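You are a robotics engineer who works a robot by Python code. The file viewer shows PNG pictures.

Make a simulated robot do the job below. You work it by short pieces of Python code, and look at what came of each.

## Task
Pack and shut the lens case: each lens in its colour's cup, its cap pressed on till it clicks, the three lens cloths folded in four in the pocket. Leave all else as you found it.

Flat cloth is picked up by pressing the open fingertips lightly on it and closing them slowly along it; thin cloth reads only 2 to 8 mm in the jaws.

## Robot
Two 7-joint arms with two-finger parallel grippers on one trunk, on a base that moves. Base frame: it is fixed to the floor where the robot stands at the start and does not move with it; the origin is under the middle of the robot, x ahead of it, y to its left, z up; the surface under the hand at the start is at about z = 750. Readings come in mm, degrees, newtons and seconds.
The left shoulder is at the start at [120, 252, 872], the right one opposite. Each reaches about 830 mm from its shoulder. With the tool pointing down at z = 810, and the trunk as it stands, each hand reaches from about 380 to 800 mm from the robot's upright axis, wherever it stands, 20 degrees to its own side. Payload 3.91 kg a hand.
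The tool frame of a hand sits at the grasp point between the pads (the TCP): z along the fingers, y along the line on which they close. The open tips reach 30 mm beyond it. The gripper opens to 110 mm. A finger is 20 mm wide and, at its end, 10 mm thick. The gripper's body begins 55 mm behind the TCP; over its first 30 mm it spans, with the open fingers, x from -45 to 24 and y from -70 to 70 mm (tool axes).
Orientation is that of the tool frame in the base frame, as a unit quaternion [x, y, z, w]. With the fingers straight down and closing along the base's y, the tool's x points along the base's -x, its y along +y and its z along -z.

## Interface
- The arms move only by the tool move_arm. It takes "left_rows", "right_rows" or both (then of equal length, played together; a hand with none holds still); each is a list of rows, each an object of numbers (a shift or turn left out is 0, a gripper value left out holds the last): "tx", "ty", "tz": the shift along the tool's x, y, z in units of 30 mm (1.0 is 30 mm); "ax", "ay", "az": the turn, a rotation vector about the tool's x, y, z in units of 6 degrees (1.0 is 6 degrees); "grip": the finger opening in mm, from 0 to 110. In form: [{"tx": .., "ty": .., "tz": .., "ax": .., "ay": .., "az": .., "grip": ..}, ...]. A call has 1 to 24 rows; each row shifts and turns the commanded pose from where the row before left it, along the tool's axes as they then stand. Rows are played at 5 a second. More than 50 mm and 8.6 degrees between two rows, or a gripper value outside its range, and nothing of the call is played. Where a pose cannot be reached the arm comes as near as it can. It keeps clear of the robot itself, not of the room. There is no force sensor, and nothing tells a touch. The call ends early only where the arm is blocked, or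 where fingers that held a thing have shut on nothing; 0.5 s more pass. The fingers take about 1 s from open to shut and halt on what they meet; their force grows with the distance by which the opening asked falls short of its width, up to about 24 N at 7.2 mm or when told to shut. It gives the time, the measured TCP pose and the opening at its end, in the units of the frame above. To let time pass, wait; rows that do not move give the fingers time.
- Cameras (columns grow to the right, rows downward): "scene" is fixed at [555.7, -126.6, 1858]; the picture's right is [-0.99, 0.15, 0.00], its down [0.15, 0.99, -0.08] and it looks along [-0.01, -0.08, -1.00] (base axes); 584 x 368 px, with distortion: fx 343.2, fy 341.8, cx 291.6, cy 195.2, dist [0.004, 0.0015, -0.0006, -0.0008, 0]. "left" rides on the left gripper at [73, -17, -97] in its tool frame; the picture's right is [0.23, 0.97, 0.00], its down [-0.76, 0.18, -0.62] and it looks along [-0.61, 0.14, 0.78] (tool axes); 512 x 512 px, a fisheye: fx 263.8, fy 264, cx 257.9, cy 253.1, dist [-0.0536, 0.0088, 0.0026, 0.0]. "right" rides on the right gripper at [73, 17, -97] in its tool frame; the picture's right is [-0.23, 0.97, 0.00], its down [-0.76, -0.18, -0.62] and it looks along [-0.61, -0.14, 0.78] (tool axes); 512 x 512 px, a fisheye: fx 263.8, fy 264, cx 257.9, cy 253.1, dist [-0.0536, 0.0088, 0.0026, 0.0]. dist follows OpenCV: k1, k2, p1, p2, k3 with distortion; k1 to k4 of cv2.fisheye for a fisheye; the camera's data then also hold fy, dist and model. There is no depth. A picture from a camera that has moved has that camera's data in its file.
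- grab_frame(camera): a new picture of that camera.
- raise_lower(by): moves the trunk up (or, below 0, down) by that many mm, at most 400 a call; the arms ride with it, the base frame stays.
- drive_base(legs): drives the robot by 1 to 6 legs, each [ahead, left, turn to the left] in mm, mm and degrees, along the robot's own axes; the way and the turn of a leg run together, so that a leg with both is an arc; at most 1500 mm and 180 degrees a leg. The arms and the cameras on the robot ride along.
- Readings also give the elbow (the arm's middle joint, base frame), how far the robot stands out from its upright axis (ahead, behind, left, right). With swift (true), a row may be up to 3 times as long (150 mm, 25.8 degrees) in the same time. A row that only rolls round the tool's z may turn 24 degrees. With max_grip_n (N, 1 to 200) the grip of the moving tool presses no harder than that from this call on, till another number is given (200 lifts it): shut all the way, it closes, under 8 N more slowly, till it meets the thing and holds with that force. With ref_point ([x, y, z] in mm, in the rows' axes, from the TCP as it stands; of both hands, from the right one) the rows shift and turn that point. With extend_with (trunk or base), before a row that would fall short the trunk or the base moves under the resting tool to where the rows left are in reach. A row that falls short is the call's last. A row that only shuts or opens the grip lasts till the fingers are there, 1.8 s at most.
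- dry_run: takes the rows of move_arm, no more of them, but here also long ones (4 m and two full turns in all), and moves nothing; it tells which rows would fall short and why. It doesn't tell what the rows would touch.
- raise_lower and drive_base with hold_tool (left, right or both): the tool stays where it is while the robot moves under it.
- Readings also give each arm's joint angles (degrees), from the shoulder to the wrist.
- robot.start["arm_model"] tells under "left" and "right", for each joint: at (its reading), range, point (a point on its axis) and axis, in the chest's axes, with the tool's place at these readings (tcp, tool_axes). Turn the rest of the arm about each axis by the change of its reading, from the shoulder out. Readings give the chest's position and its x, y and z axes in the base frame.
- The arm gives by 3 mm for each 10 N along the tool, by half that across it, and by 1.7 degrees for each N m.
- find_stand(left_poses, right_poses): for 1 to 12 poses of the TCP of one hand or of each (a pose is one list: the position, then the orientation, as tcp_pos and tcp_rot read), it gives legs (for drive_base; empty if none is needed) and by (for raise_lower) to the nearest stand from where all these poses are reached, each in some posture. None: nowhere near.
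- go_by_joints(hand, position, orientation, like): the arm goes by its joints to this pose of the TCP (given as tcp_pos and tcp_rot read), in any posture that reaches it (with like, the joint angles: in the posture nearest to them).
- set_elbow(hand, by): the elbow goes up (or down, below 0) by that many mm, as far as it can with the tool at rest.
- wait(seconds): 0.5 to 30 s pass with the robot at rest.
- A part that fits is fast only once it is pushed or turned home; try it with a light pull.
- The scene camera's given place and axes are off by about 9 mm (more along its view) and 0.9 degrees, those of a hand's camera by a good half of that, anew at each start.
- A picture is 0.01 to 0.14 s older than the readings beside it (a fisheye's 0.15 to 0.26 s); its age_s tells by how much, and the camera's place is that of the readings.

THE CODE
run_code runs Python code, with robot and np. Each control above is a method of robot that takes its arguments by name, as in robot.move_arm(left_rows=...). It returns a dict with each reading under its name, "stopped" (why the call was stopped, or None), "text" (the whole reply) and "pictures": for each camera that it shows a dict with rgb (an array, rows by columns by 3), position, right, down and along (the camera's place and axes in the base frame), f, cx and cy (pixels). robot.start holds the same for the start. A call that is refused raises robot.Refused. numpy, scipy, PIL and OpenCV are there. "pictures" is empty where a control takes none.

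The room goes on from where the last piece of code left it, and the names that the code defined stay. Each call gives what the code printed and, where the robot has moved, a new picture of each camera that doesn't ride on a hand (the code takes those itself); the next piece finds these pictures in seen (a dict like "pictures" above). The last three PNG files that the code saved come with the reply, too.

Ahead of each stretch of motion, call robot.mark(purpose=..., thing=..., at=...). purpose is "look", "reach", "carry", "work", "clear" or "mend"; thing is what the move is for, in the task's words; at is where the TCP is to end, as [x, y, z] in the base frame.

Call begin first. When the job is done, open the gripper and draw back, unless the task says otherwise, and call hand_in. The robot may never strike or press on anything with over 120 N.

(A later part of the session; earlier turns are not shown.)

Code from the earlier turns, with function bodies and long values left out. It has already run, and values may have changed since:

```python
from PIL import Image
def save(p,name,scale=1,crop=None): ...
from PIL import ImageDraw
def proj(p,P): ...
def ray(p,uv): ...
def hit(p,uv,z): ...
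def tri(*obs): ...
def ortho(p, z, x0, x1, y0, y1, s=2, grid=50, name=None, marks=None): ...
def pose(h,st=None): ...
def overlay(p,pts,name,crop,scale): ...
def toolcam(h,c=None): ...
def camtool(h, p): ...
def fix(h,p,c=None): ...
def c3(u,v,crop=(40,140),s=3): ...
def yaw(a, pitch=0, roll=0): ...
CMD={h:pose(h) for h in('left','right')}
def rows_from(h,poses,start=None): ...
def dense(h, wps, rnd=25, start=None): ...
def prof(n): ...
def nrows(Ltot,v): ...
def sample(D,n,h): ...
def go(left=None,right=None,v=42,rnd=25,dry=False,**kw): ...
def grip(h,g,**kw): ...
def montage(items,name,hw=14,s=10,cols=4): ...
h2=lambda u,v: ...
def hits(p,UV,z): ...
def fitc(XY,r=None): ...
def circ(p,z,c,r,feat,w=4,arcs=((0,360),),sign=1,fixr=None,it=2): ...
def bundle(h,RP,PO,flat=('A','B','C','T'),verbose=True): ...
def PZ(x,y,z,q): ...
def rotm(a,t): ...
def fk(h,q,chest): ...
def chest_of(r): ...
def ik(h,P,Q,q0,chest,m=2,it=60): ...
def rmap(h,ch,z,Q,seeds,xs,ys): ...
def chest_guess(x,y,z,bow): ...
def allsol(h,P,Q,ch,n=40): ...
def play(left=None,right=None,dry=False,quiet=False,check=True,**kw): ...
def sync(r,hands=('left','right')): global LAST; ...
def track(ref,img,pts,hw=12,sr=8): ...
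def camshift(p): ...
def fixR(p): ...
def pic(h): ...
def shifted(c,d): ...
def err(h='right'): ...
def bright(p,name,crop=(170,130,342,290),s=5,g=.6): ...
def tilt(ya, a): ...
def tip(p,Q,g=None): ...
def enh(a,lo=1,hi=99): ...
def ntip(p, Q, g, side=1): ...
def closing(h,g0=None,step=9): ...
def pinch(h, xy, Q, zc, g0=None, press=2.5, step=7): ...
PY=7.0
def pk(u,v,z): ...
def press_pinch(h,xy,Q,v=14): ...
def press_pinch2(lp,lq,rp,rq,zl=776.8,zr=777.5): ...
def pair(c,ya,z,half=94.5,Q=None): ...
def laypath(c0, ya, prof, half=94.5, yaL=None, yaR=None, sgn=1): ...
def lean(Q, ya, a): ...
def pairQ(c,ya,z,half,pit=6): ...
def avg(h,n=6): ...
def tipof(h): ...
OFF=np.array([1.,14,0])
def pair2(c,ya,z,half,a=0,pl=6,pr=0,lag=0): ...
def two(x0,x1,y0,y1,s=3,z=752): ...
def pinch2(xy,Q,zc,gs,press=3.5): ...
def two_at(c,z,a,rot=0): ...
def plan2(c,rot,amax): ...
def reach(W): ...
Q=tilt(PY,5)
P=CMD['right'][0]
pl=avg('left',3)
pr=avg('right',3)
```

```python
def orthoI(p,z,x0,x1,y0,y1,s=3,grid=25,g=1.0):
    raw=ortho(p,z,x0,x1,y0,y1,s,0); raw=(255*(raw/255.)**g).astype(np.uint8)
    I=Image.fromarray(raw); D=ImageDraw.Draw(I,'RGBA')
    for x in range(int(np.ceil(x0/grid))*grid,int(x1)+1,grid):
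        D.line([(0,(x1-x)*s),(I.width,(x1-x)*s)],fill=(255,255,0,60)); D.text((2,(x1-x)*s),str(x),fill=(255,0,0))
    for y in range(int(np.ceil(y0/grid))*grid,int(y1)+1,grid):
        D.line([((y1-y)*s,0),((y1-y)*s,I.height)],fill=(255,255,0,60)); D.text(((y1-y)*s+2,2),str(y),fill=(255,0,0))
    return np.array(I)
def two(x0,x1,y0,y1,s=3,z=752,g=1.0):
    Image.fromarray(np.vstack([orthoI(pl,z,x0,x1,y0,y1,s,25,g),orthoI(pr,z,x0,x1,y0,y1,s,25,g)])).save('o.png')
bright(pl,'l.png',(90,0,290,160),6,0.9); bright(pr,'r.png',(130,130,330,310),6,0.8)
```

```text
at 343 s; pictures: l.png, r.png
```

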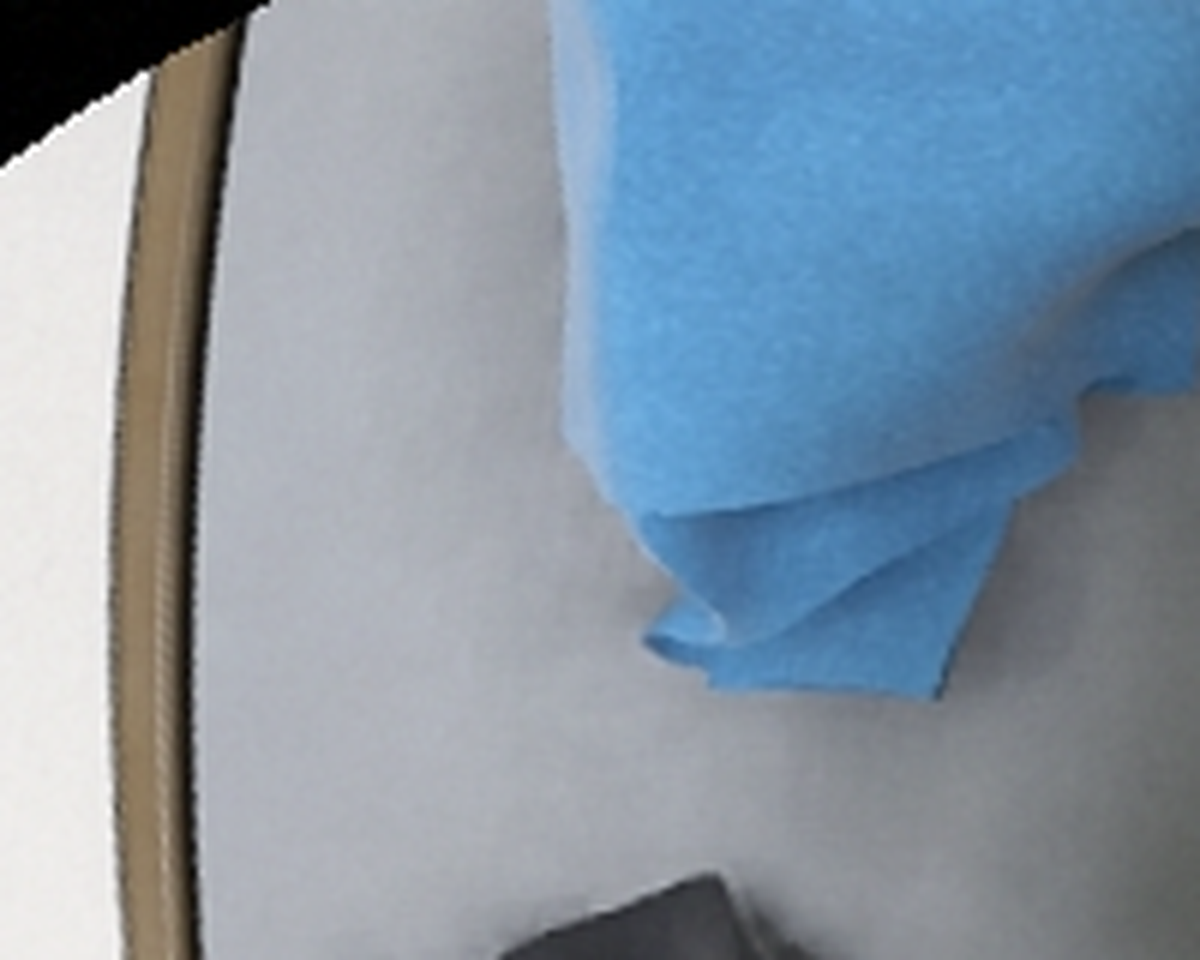

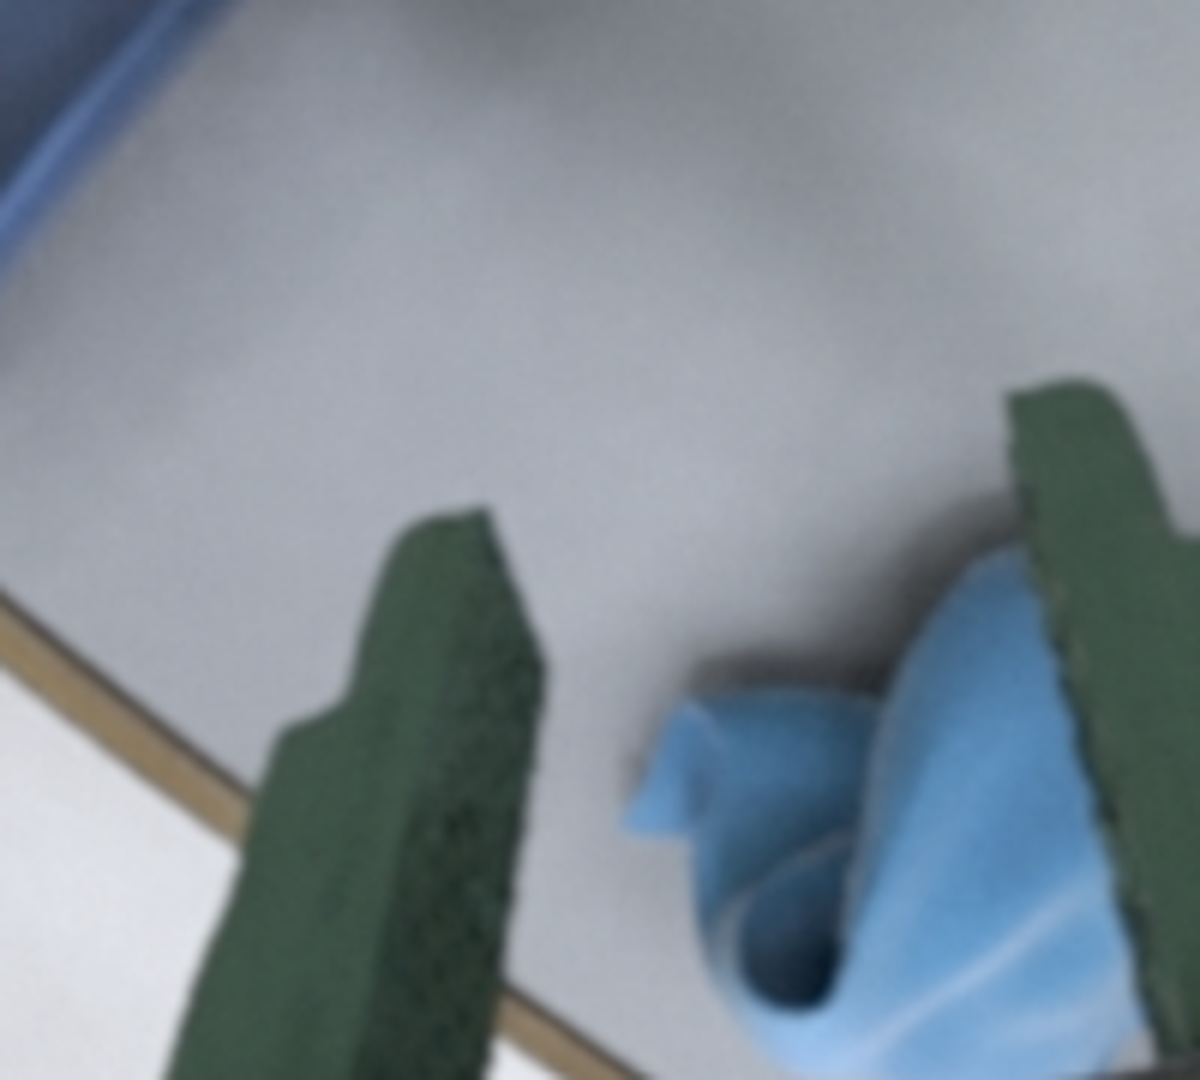

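```python
bright(pl,'l.png',(200,0,360,130),7,0.8)
save(avg('scene',5),'s.png',14,(225,210,290,275))
```

```text
at 343 s; pictures: l.png, s.png
```

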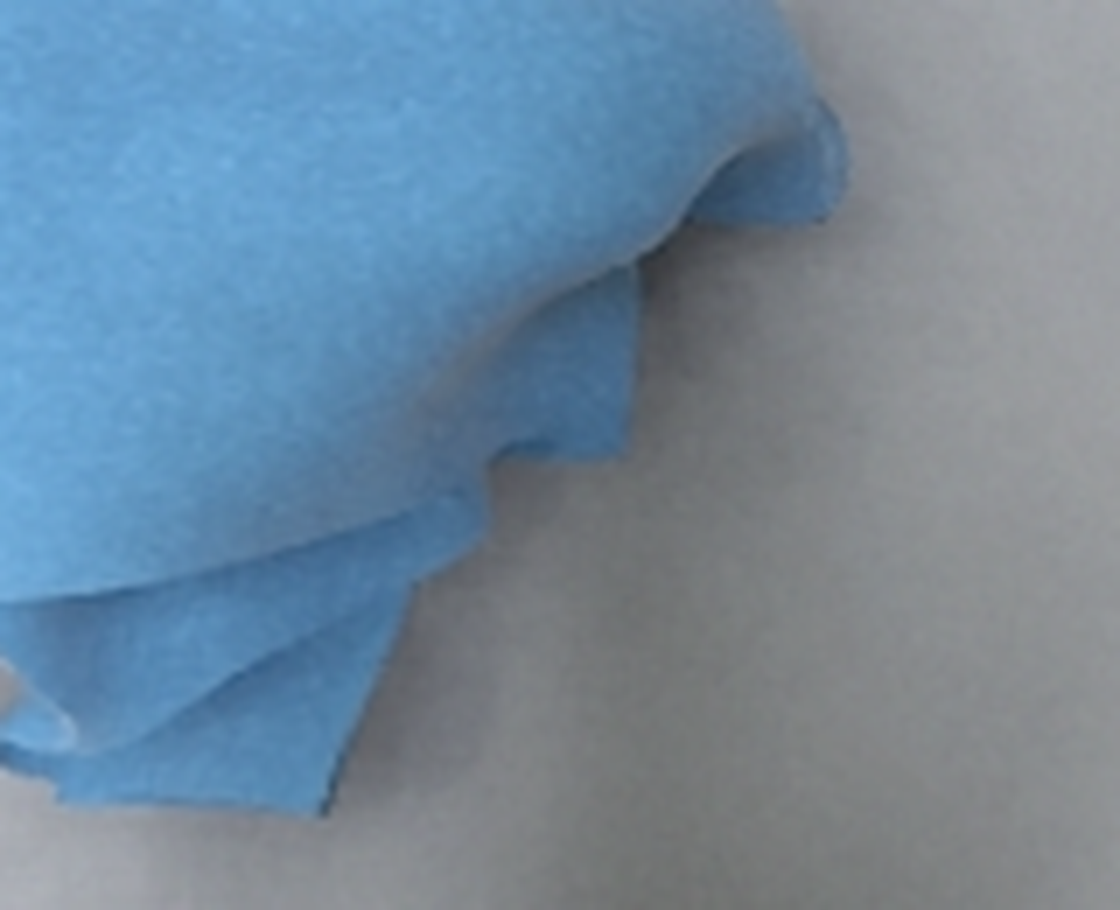

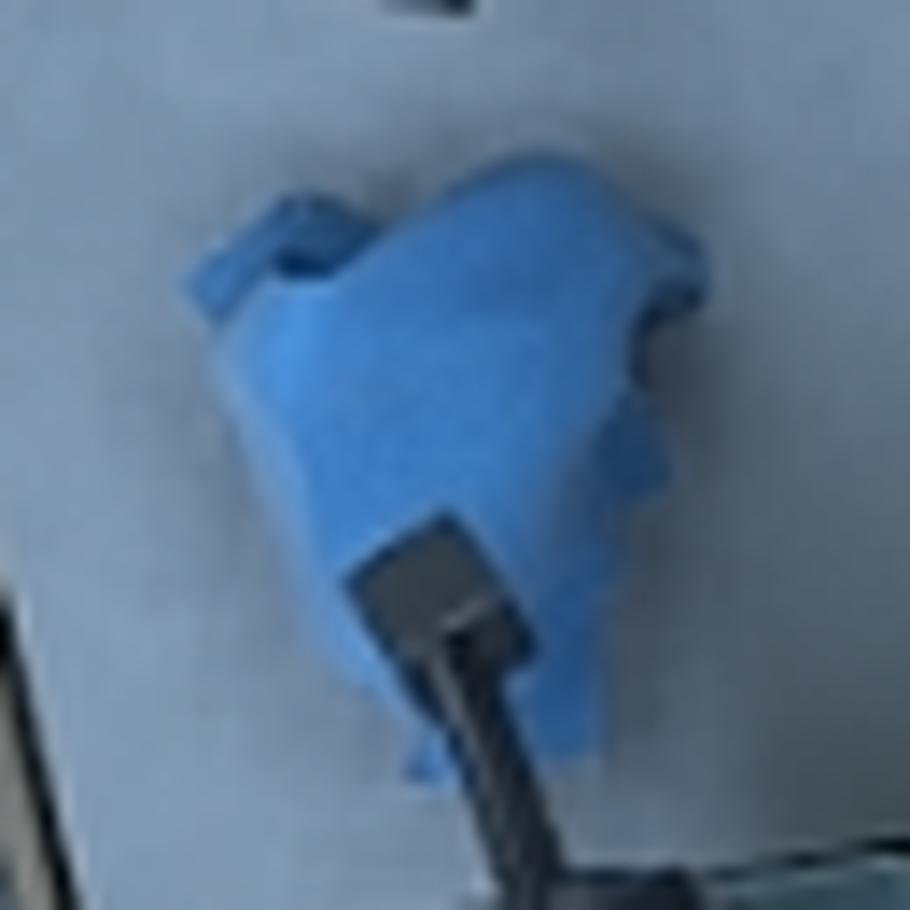

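```python
robot.mark(purpose='mend',thing='blue lens cloth: pick the heap up by its top',at=[709,-112,818])
QR=yaw(90,60)
r=go(right=[([590,-270,900],yaw(82,25),60),([535,-285,885],QR,60)],left=[([660,-20,895],yaw(95),52),([700,-100,880],yaw(98),52)],v=42,rnd=20)
r=go(left=[([708,-111,850],yaw(98),52),([708,-111,817],yaw(98),52)],v=18,rnd=8)
grip('left',0)
pl=avg('left',2); bright(pl,'l.png',(60,40,420,300),3,0.8)
```

```text
left t=345.5 [700.7 -99.1 879.1] err [ 0.7  0.9 -0.9] [ 0.3  0.2 -0.1] grip 51.9 J [103.7, 2.1, -87.6, 64.6, -101.0, 87.3, -19.5]
right t=345.5 [ 535.3 -285.6  887.8] err [ 0.3 -0.6  2.8] [-0.   0.1 -0.4] grip 59.8 J [87.8, 73.2, -90.6, 116.1, 137.2, -40.3, -85.8]
left t=346.8 [ 708.7 -110.2  815.6] err [ 0.7  0.8 -1.4] [ 0.2  0.2 -0.1] grip 51.9 J [98.5, -2.9, -90.2, 53.9, -103.7, 81.1, -24.2]
left t=347.8 [ 708.7 -110.1  815.6] err [ 0.7  0.9 -1.4] [ 0.2  0.2 -0.1] grip 2.2 J [98.6, -2.9, -90.2, 53.9, -103.7, 81.1, -24.1]
at 348 s; pictures: scene, l.png
```

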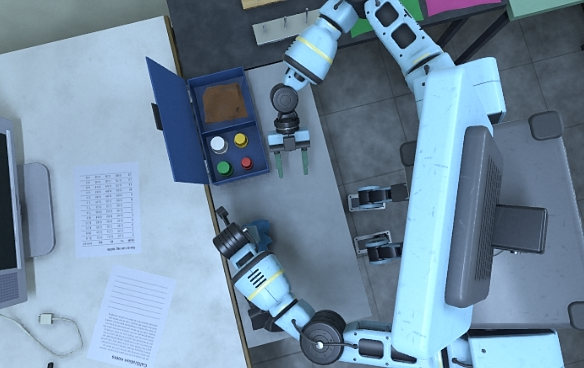

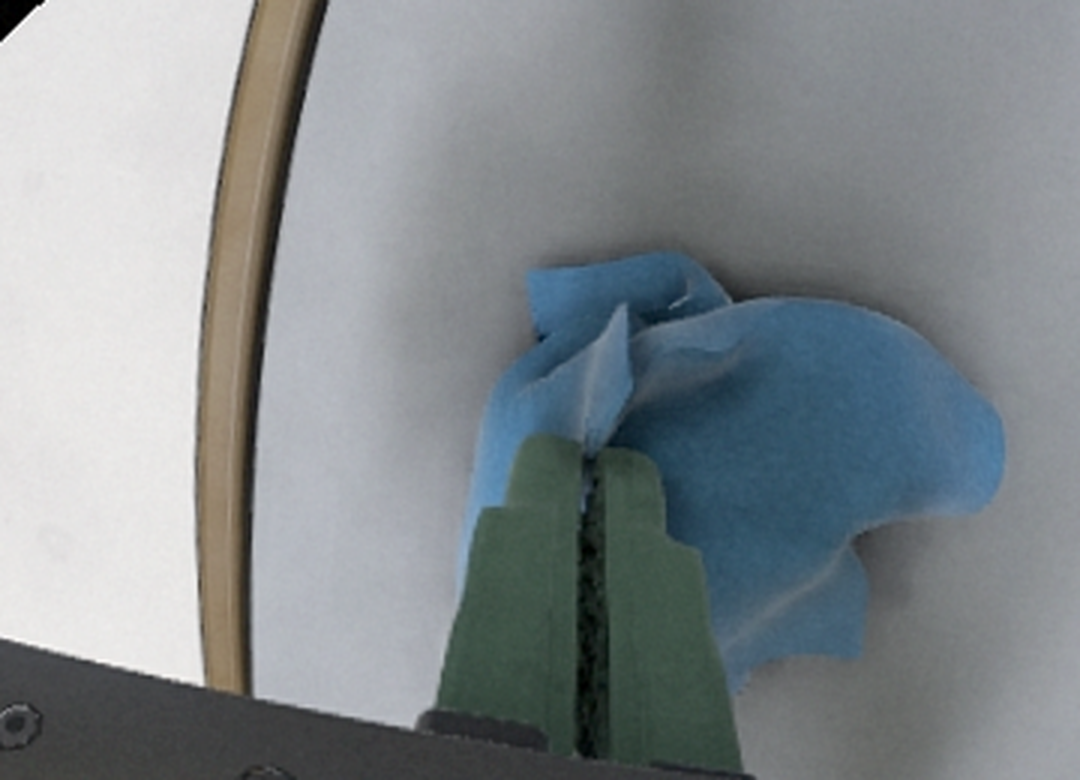

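```python
robot.mark(purpose='mend',thing='blue lens cloth: hang it in front of the right hand',at=[555,-90,1070])
r=go(left=[([700,-108,880],yaw(98)),([650,-100,1020],yaw(105)),([555,-90,1070],yaw(120))],v=36,rnd=25)
pl=avg('left',2); pr=avg('right',3); bright(pl,'l.png',(60,40,420,300),3,0.8); bright(pr,'r.png',(60,60,460,400),2.8,0.8); save(avg('scene',4),'s.png',9,(240,180,340,275))
```

```text
left t=350.6 [ 555.5  -89.9 1068.9] err [ 0.5  0.1 -1.1] [ 0.3 -0.   0.4] grip 2.2 J [124.7, 11.5, -82.3, 101.6, -78.7, 97.7, 31.9]
at 351 s; pictures: scene, l.png, r.png, s.png
```

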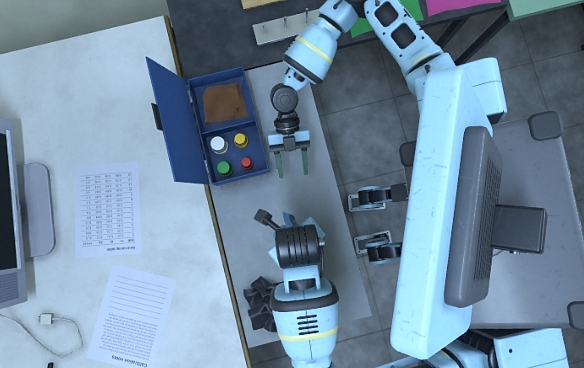

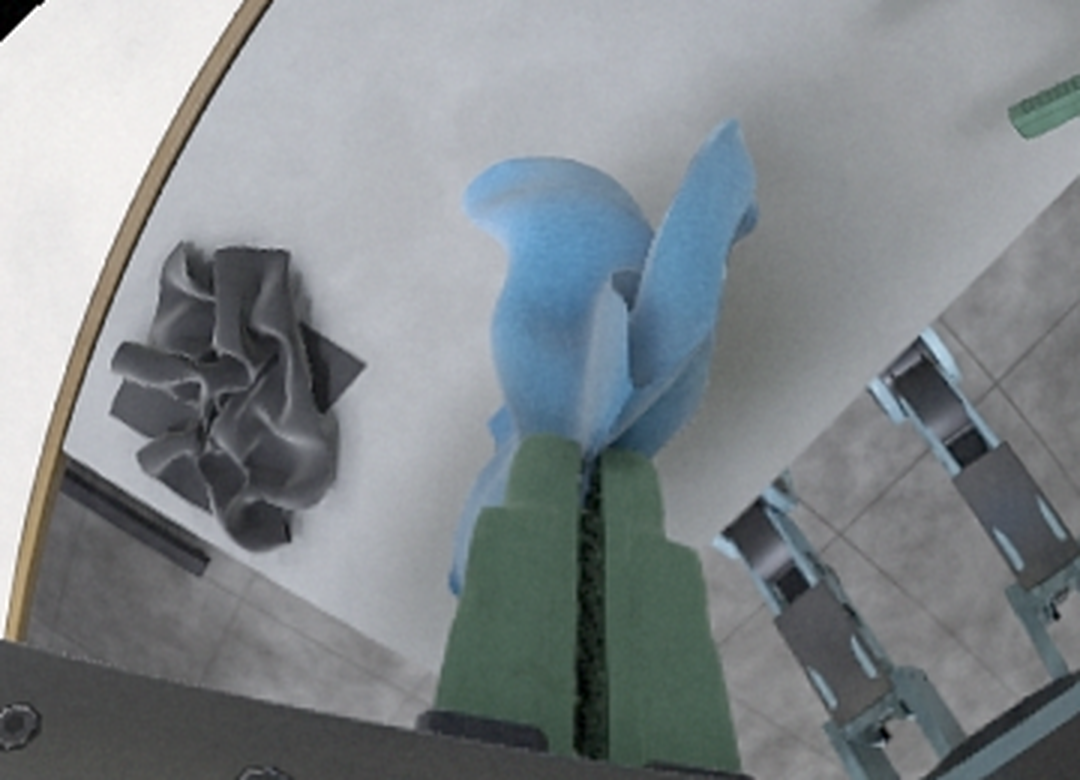

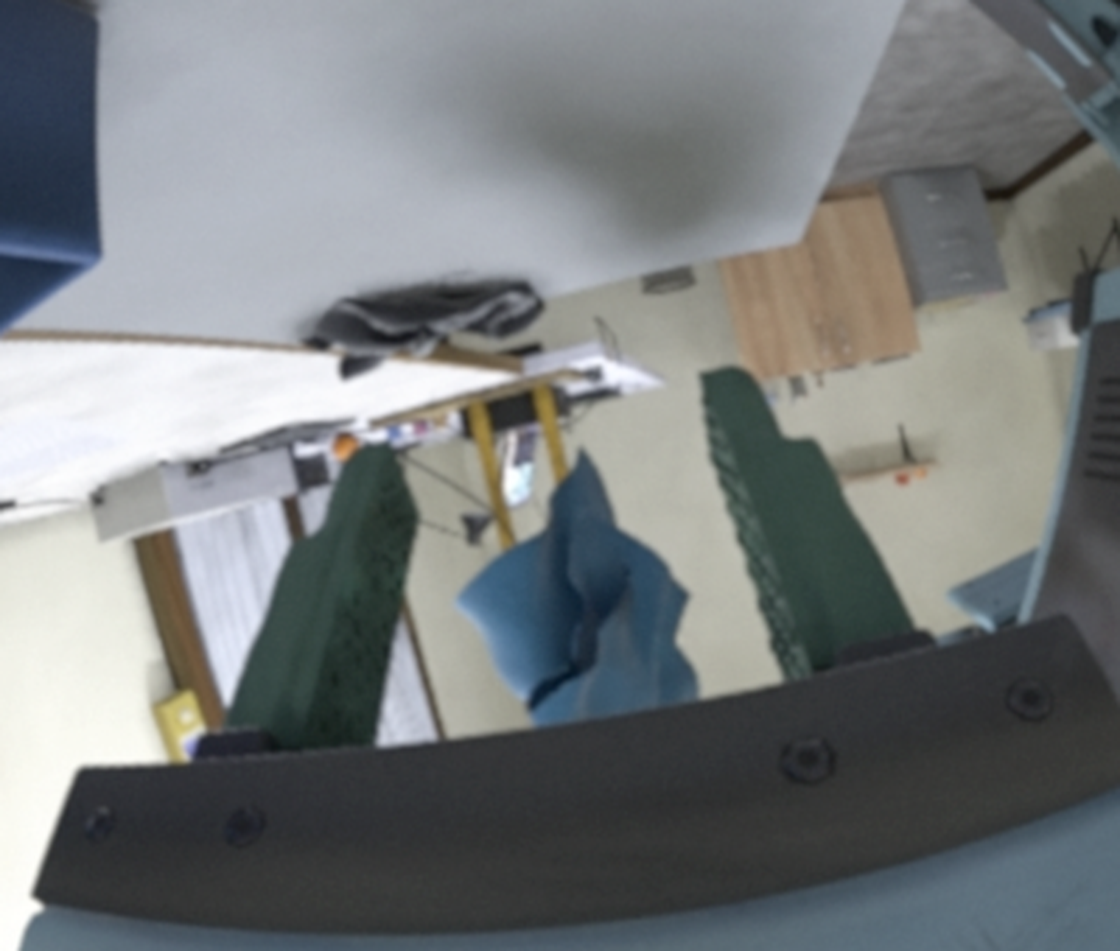

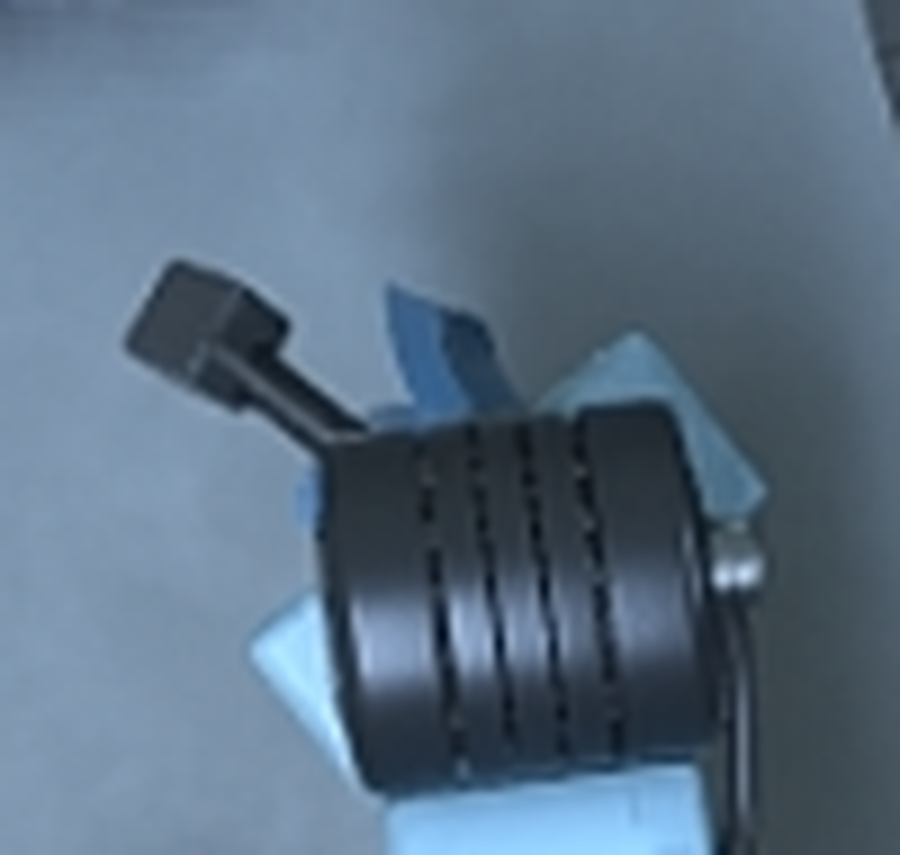

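```python
ps=avg('scene',4)
def rayd(p,uv):
    a=hit(p,uv,p['position'][2]-100 if True else 0); return a
bright(pr,'r.png',(200,200,330,330),8,0.55); bright(pl,'l.png',(190,60,340,250),6,0.9)
```

```text
at 351 s; pictures: r.png, l.png
```

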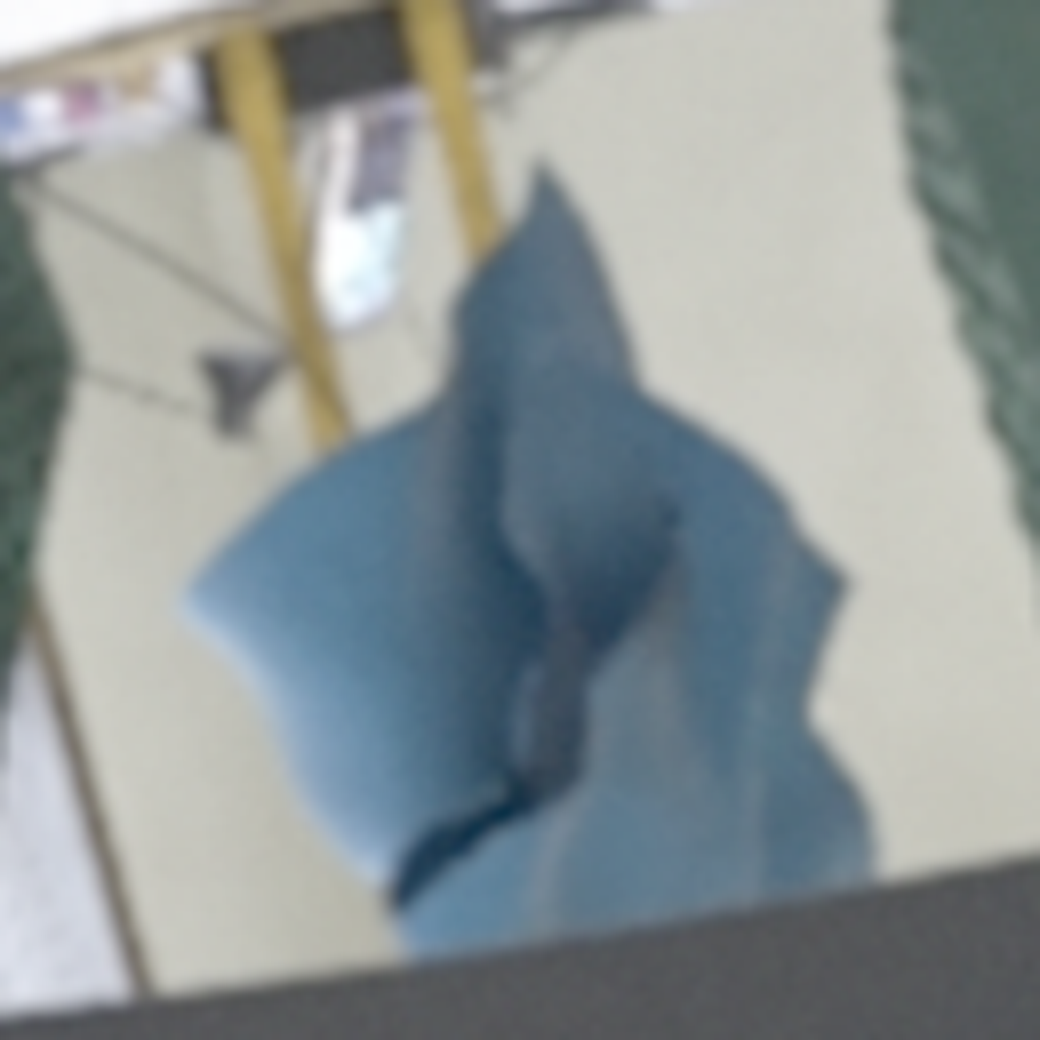

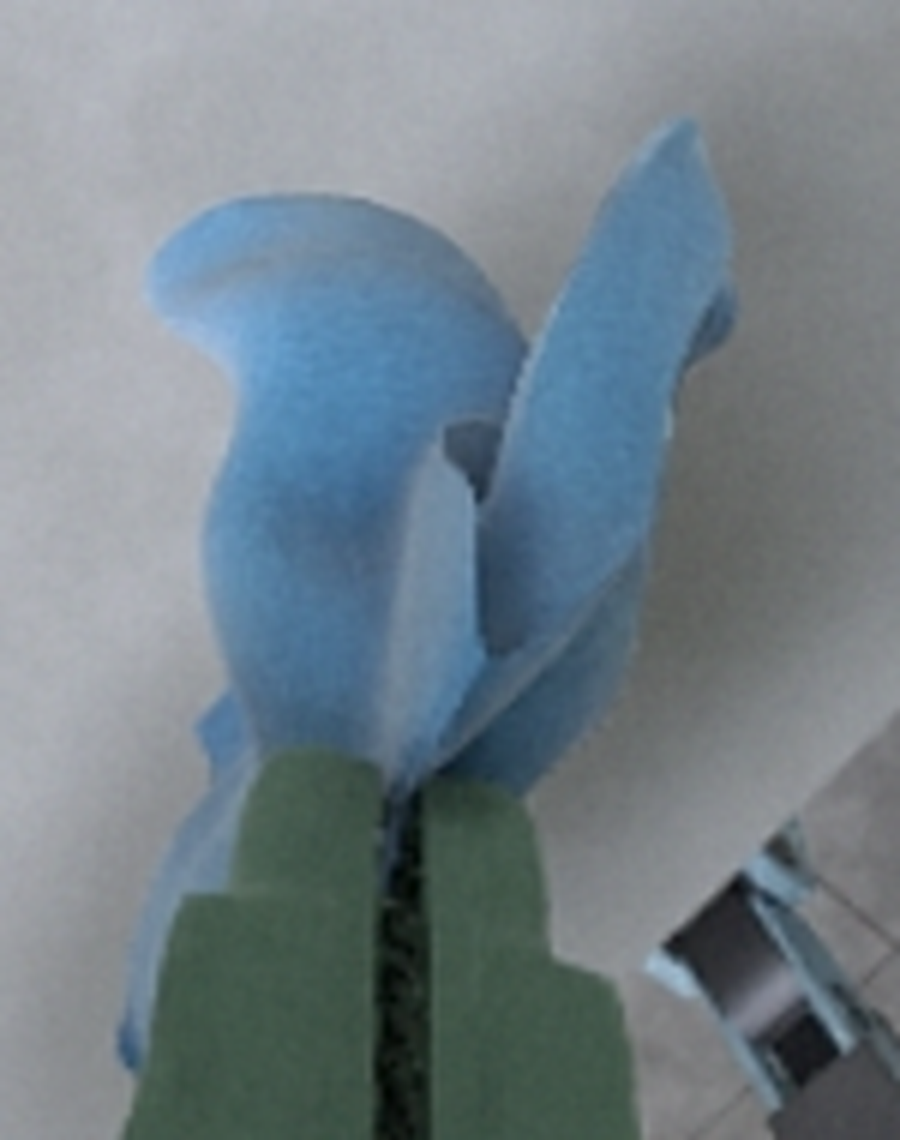

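```python
def epi(pa,uv,pb,ts,crop,s,name,off=(0,0,0),g=0.8):
    d=ray(pa,uv); X=[pa['position']+d*t for t in ts]
    im=(255*(pb['rgb']/255.)**g).astype(np.uint8); I=Image.fromarray(im).crop(crop).resize((int((crop[2]-crop[0])*s),int((crop[3]-crop[1])*s)),Image.BICUBIC); D=ImageDraw.Draw(I)
    for t,x in zip(ts,X):
        u=(proj(pb,x+np.array(off))+.5-crop[:2])*s; D.ellipse([u[0]-3,u[1]-3,u[0]+3,u[1]+3],outline=(255,0,0)); D.text((u[0]+5,u[1]),str(t),fill=(255,0,0))
    I.save(name); return {t:x.round() for t,x in zip(ts,X)}
print(epi(pr,(267.4,218.9),pl,range(200,420,20),(190,60,360,250),5,'l.png',-OFF))
epi(pr,(267.4,218.9),ps,range(200,420,20),(250,190,330,265),11,'s.png',(-4,-4,0))
print(tri((pl,(304.2,79.5)),(ps,(283.1,210.9))))
```

```text
{200: array([ 532., -203.,  875.]), 220: array([ 534., -183.,  875.]), 240: array([ 535., -163.,  875.]), 260: array([ 537., -143.,  875.]), 280: array([ 539., -123.,  876.]), 300: array([ 540., -103.,  876.]), 320: array([542., -83., 876.]), 340: array([543., -63., 876.]), 360: array([545., -43., 877.]), 380: array([547., -23., 877.]), 400: array([548.,  -3., 877.])}
(array([ 574.2, -162.5,  961.2]), [array([-0.3,  2.4]), array([-0.5, -0.5])])
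at 351 s; pictures: l.png, s.png
```

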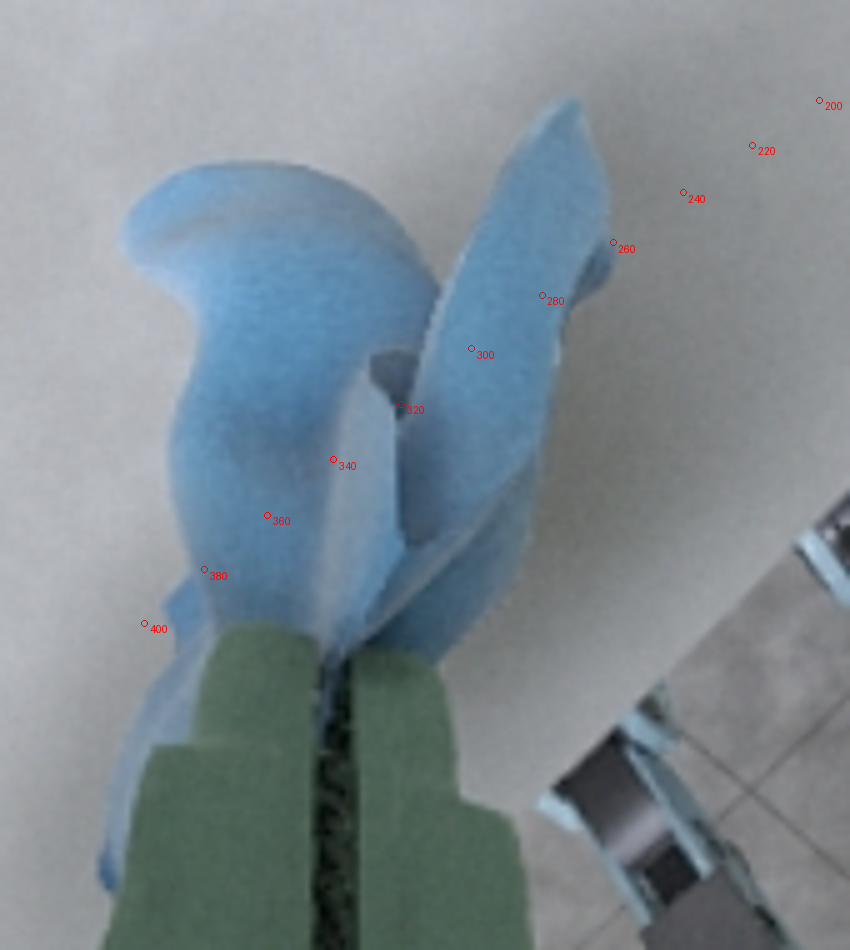

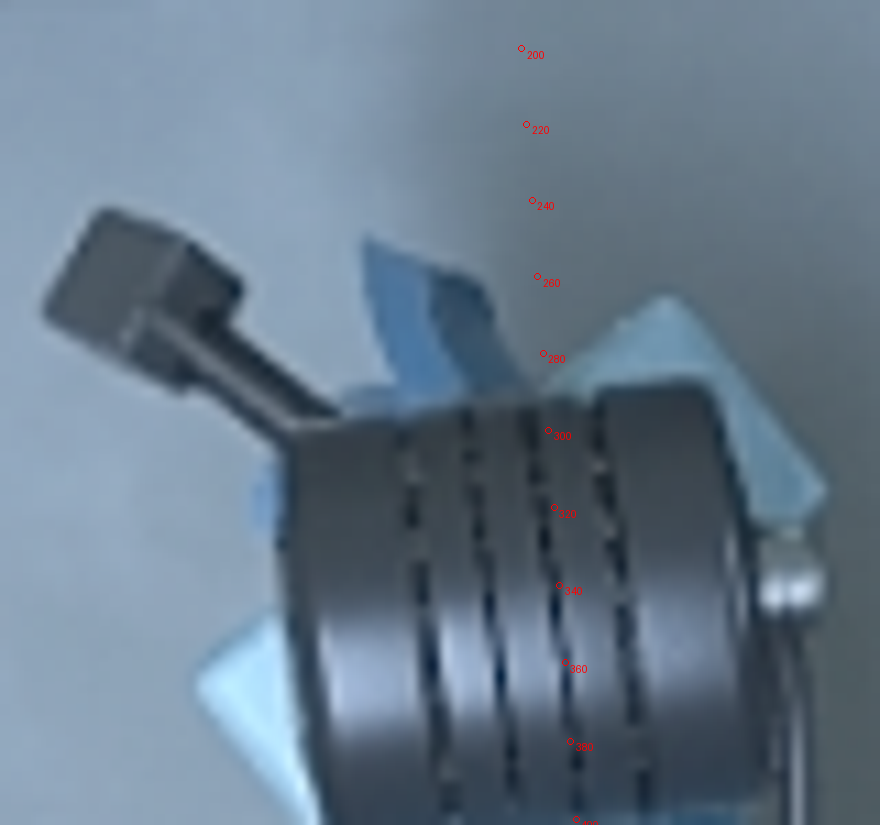

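```python
pr0=pr; QR=yaw(87,82)
robot.mark(purpose='mend',thing='blue lens cloth: take its hanging corner',at=[541,-100,890])
r=go(right=[tip([537,-165,884],QR,50)],v=30)
pr=avg('right',4); bright(pr,'r.png',(150,130,370,340),4.5,0.6)
```

```text
right t=352.9 [ 534.5 -194.4  890.5] err [-0.9  0.3  2.3] [-0.1 -0.1 -0.1] grip 49.9 J [62.2, 60.4, -70.2, 114.0, 153.3, -33.3, -104.0]
at 353 s; pictures: scene, r.png
```

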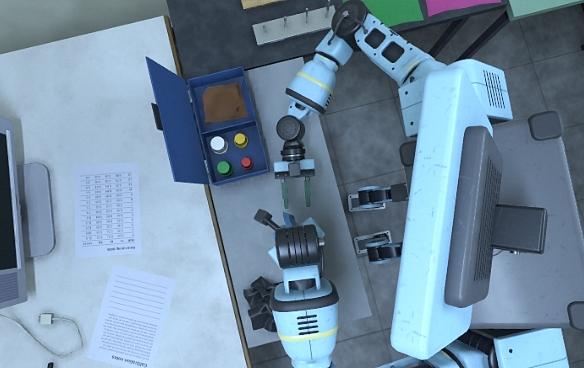

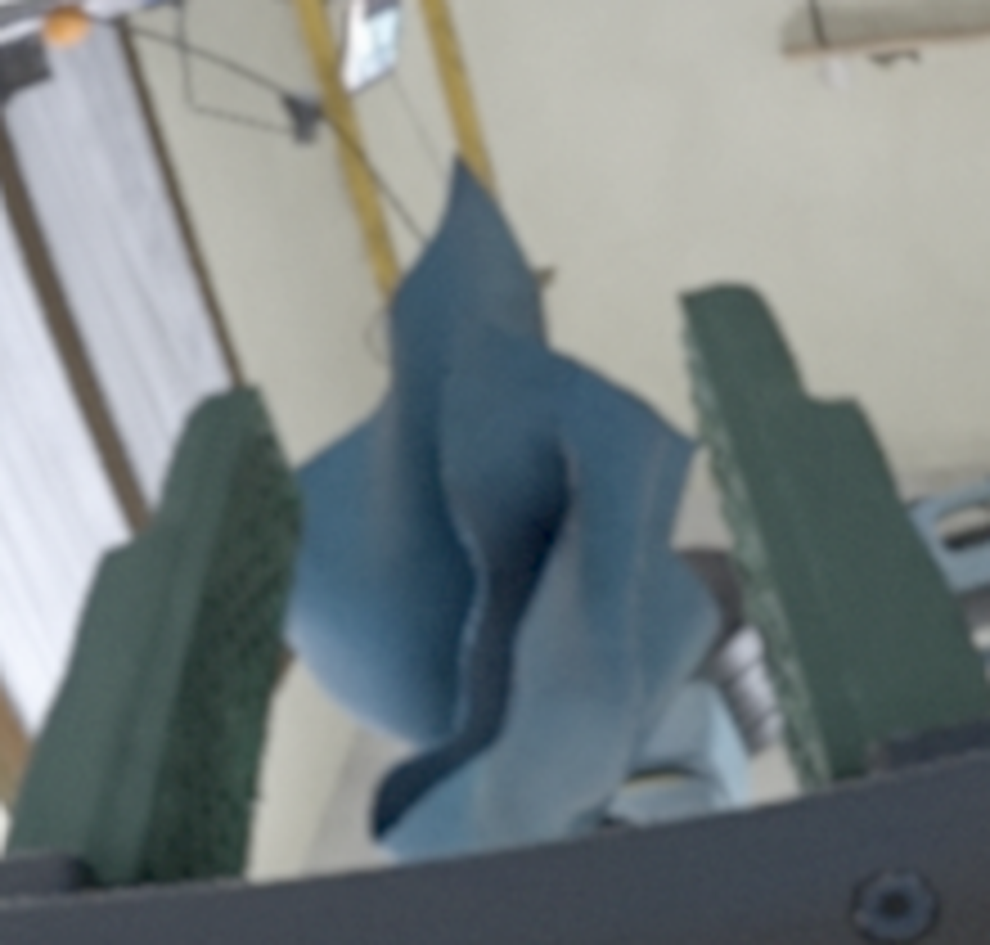

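```python
def cp(u,v,x0,y0,s): return (u/s+x0-.5,v/s+y0-.5)
for nm,a,b in [('tip',(543,155),(458,153)),('shoulderL',(455,300),(390,300)),('rightpt',(852,580),(697,443)),('dark',(400,905),(378,835)),('cornerB',(560,360),(485,320)),('notchR',(640,390),(550,348))]:
    print(nm,tri((pr0,cp(*a,200,200,8)),(pr,cp(*b,150,130,4.5))))
```

```text
tip (array([545.7, -54.8, 875.8]), [array([-1.2, -0.2]), array([1.7, 0.3])])
shoulderL (array([559.9, -89. , 894.2]), [array([-1. , -0.2]), array([1.5, 0.3])])
rightpt (array([508. , -31.4, 961.8]), [array([-1.1,  0.1]), array([ 1.4, -0.1])])
dark (array([ 572.5, -154.4,  963.8]), [array([0.1, 0. ]), array([-0.1, -0. ])])
cornerB (array([547.7, -66.4, 908.9]), [array([-0.5, -0. ]), array([0.6, 0. ])])
notchR (array([535.5, -71.7, 915.5]), [array([-0.3, -0. ]), array([0.4, 0. ])])
at 353 s; pictures: none, as the robot has not moved
```

```python
r=go(right=[tip([546,-110,883],QR,54),tip([550,-38,884],QR,54)],v=26,rnd=10)
pr=avg('right',3); bright(pr,'r0.png',(130,130,390,340),4,0.6)
grip('right',0)
pr=avg('right',3); bright(pr,'r.png',(130,130,390,340),4,0.6)
```

```text
right t=354.8 [547.4 -67.9 890.7] err [-1.  -0.2  2.5] [ 0.1 -0.1 -0.1] grip 53.9 J [68.7, 41.6, -76.6, 111.0, 133.3, -19.7, -84.0]
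right t=356.6 [547.7 -68.  890.8] err [-0.7 -0.3  2.6] [-0.1 -0.2 -0.1] grip 1.8 J [68.7, 41.7, -76.6, 111.0, 133.3, -19.7, -84.0]
at 357 s; pictures: scene, r0.png, r.png
```

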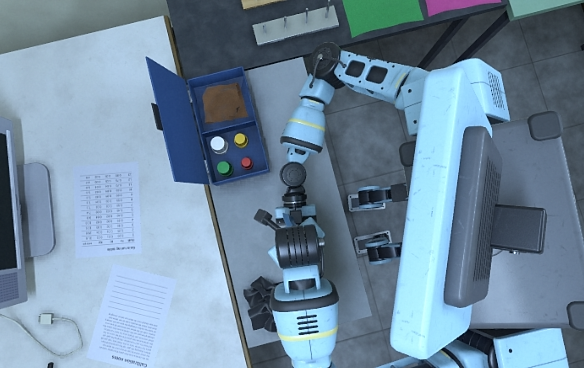

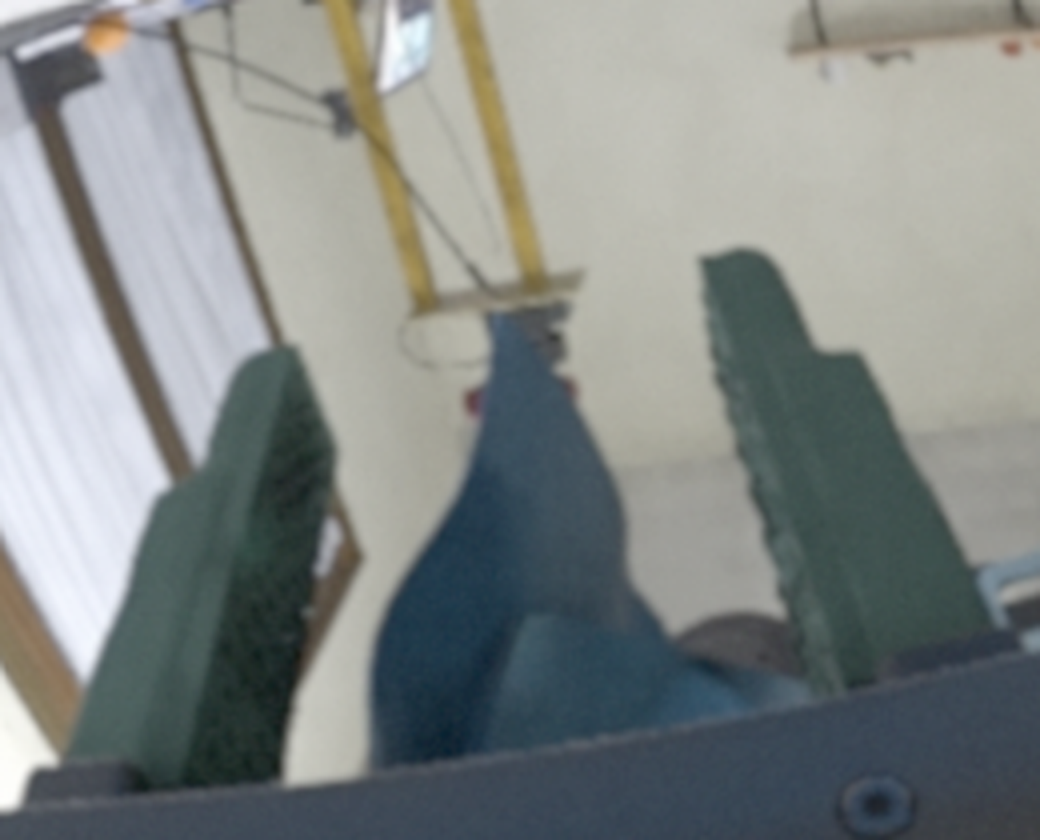

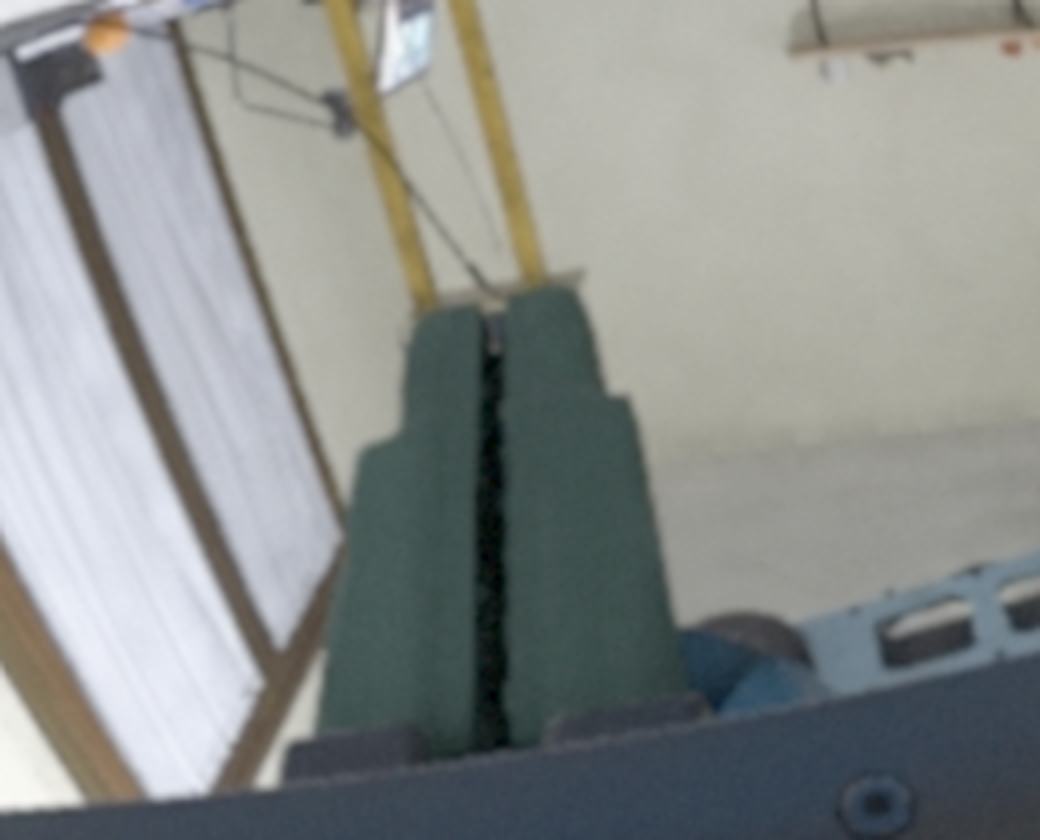

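```python
robot.mark(purpose='mend',thing='blue lens cloth: hang it by one corner',at=[560,-150,1140])
Rw=[tip([549,-95,895],yaw(87,65)),tip([548,-150,985],yaw(88,25))]
Lw=[tip([555,-30,1030],yaw(112,-15)),tip([555,-12,990],yaw(105,-30))]
R2=[tip([552,-155,1050],yaw(89,10)),tip([560,-150,1110],yaw(90,0))]
L2=[tip([555,25,985],yaw(100,-45),40),tip([555,70,890],yaw(90,-70),50)]
print(go(left=Lw+L2,right=Rw+R2,v=48,dry=True)['text'])
r=go(left=Lw,right=Rw,v=36,rnd=20)
grip('left',40,quiet=True)
r=go(left=L2,right=R2,v=36,rnd=20)
pl=avg('left',3); pr=avg('right',3); bright(pl,'l.png',(60,0,460,330),3,0.7); bright(pr,'r.png',(100,60,420,330),3,0.7); save(avg('scene',4),'s.png',9,(240,170,340,265))
```

```text
every row is in reach
every row is in reach
left t=359.8 [ 551.6    1.5 1015.9] err [ 0.5 -1.  -0.1] [-0.3 -0.3 -0. ] grip 2.2 J [106.6, 44.9, -75.5, 129.0, -94.0, 70.4, 8.7]
right t=359.8 [ 547.4 -161.8 1014.3] err [-0.2  0.9  2.1] [-0.6  0.   0. ] grip 1.8 J [147.7, 38.6, -120.9, 124.9, 113.1, -45.2, -15.4]
left t=363.2 [554.7  98.4 899.6] err [-0.3  0.2 -0.7] [-0.1 -0.1  0.5] grip 50.2 J [63.3, 64.9, -61.9, 112.0, -43.8, 44.4, -85.1]
right t=363.2 [ 559.5 -149.7 1142.5] err [-0.5  0.3  2.5] [ 0.1  0.2 -0.2] grip 1.8 J [151.8, 25.2, -102.1, 106.1, 123.2, -85.8, -13.7]
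at 367 s; pictures: scene, l.png, r.png, s.png
```

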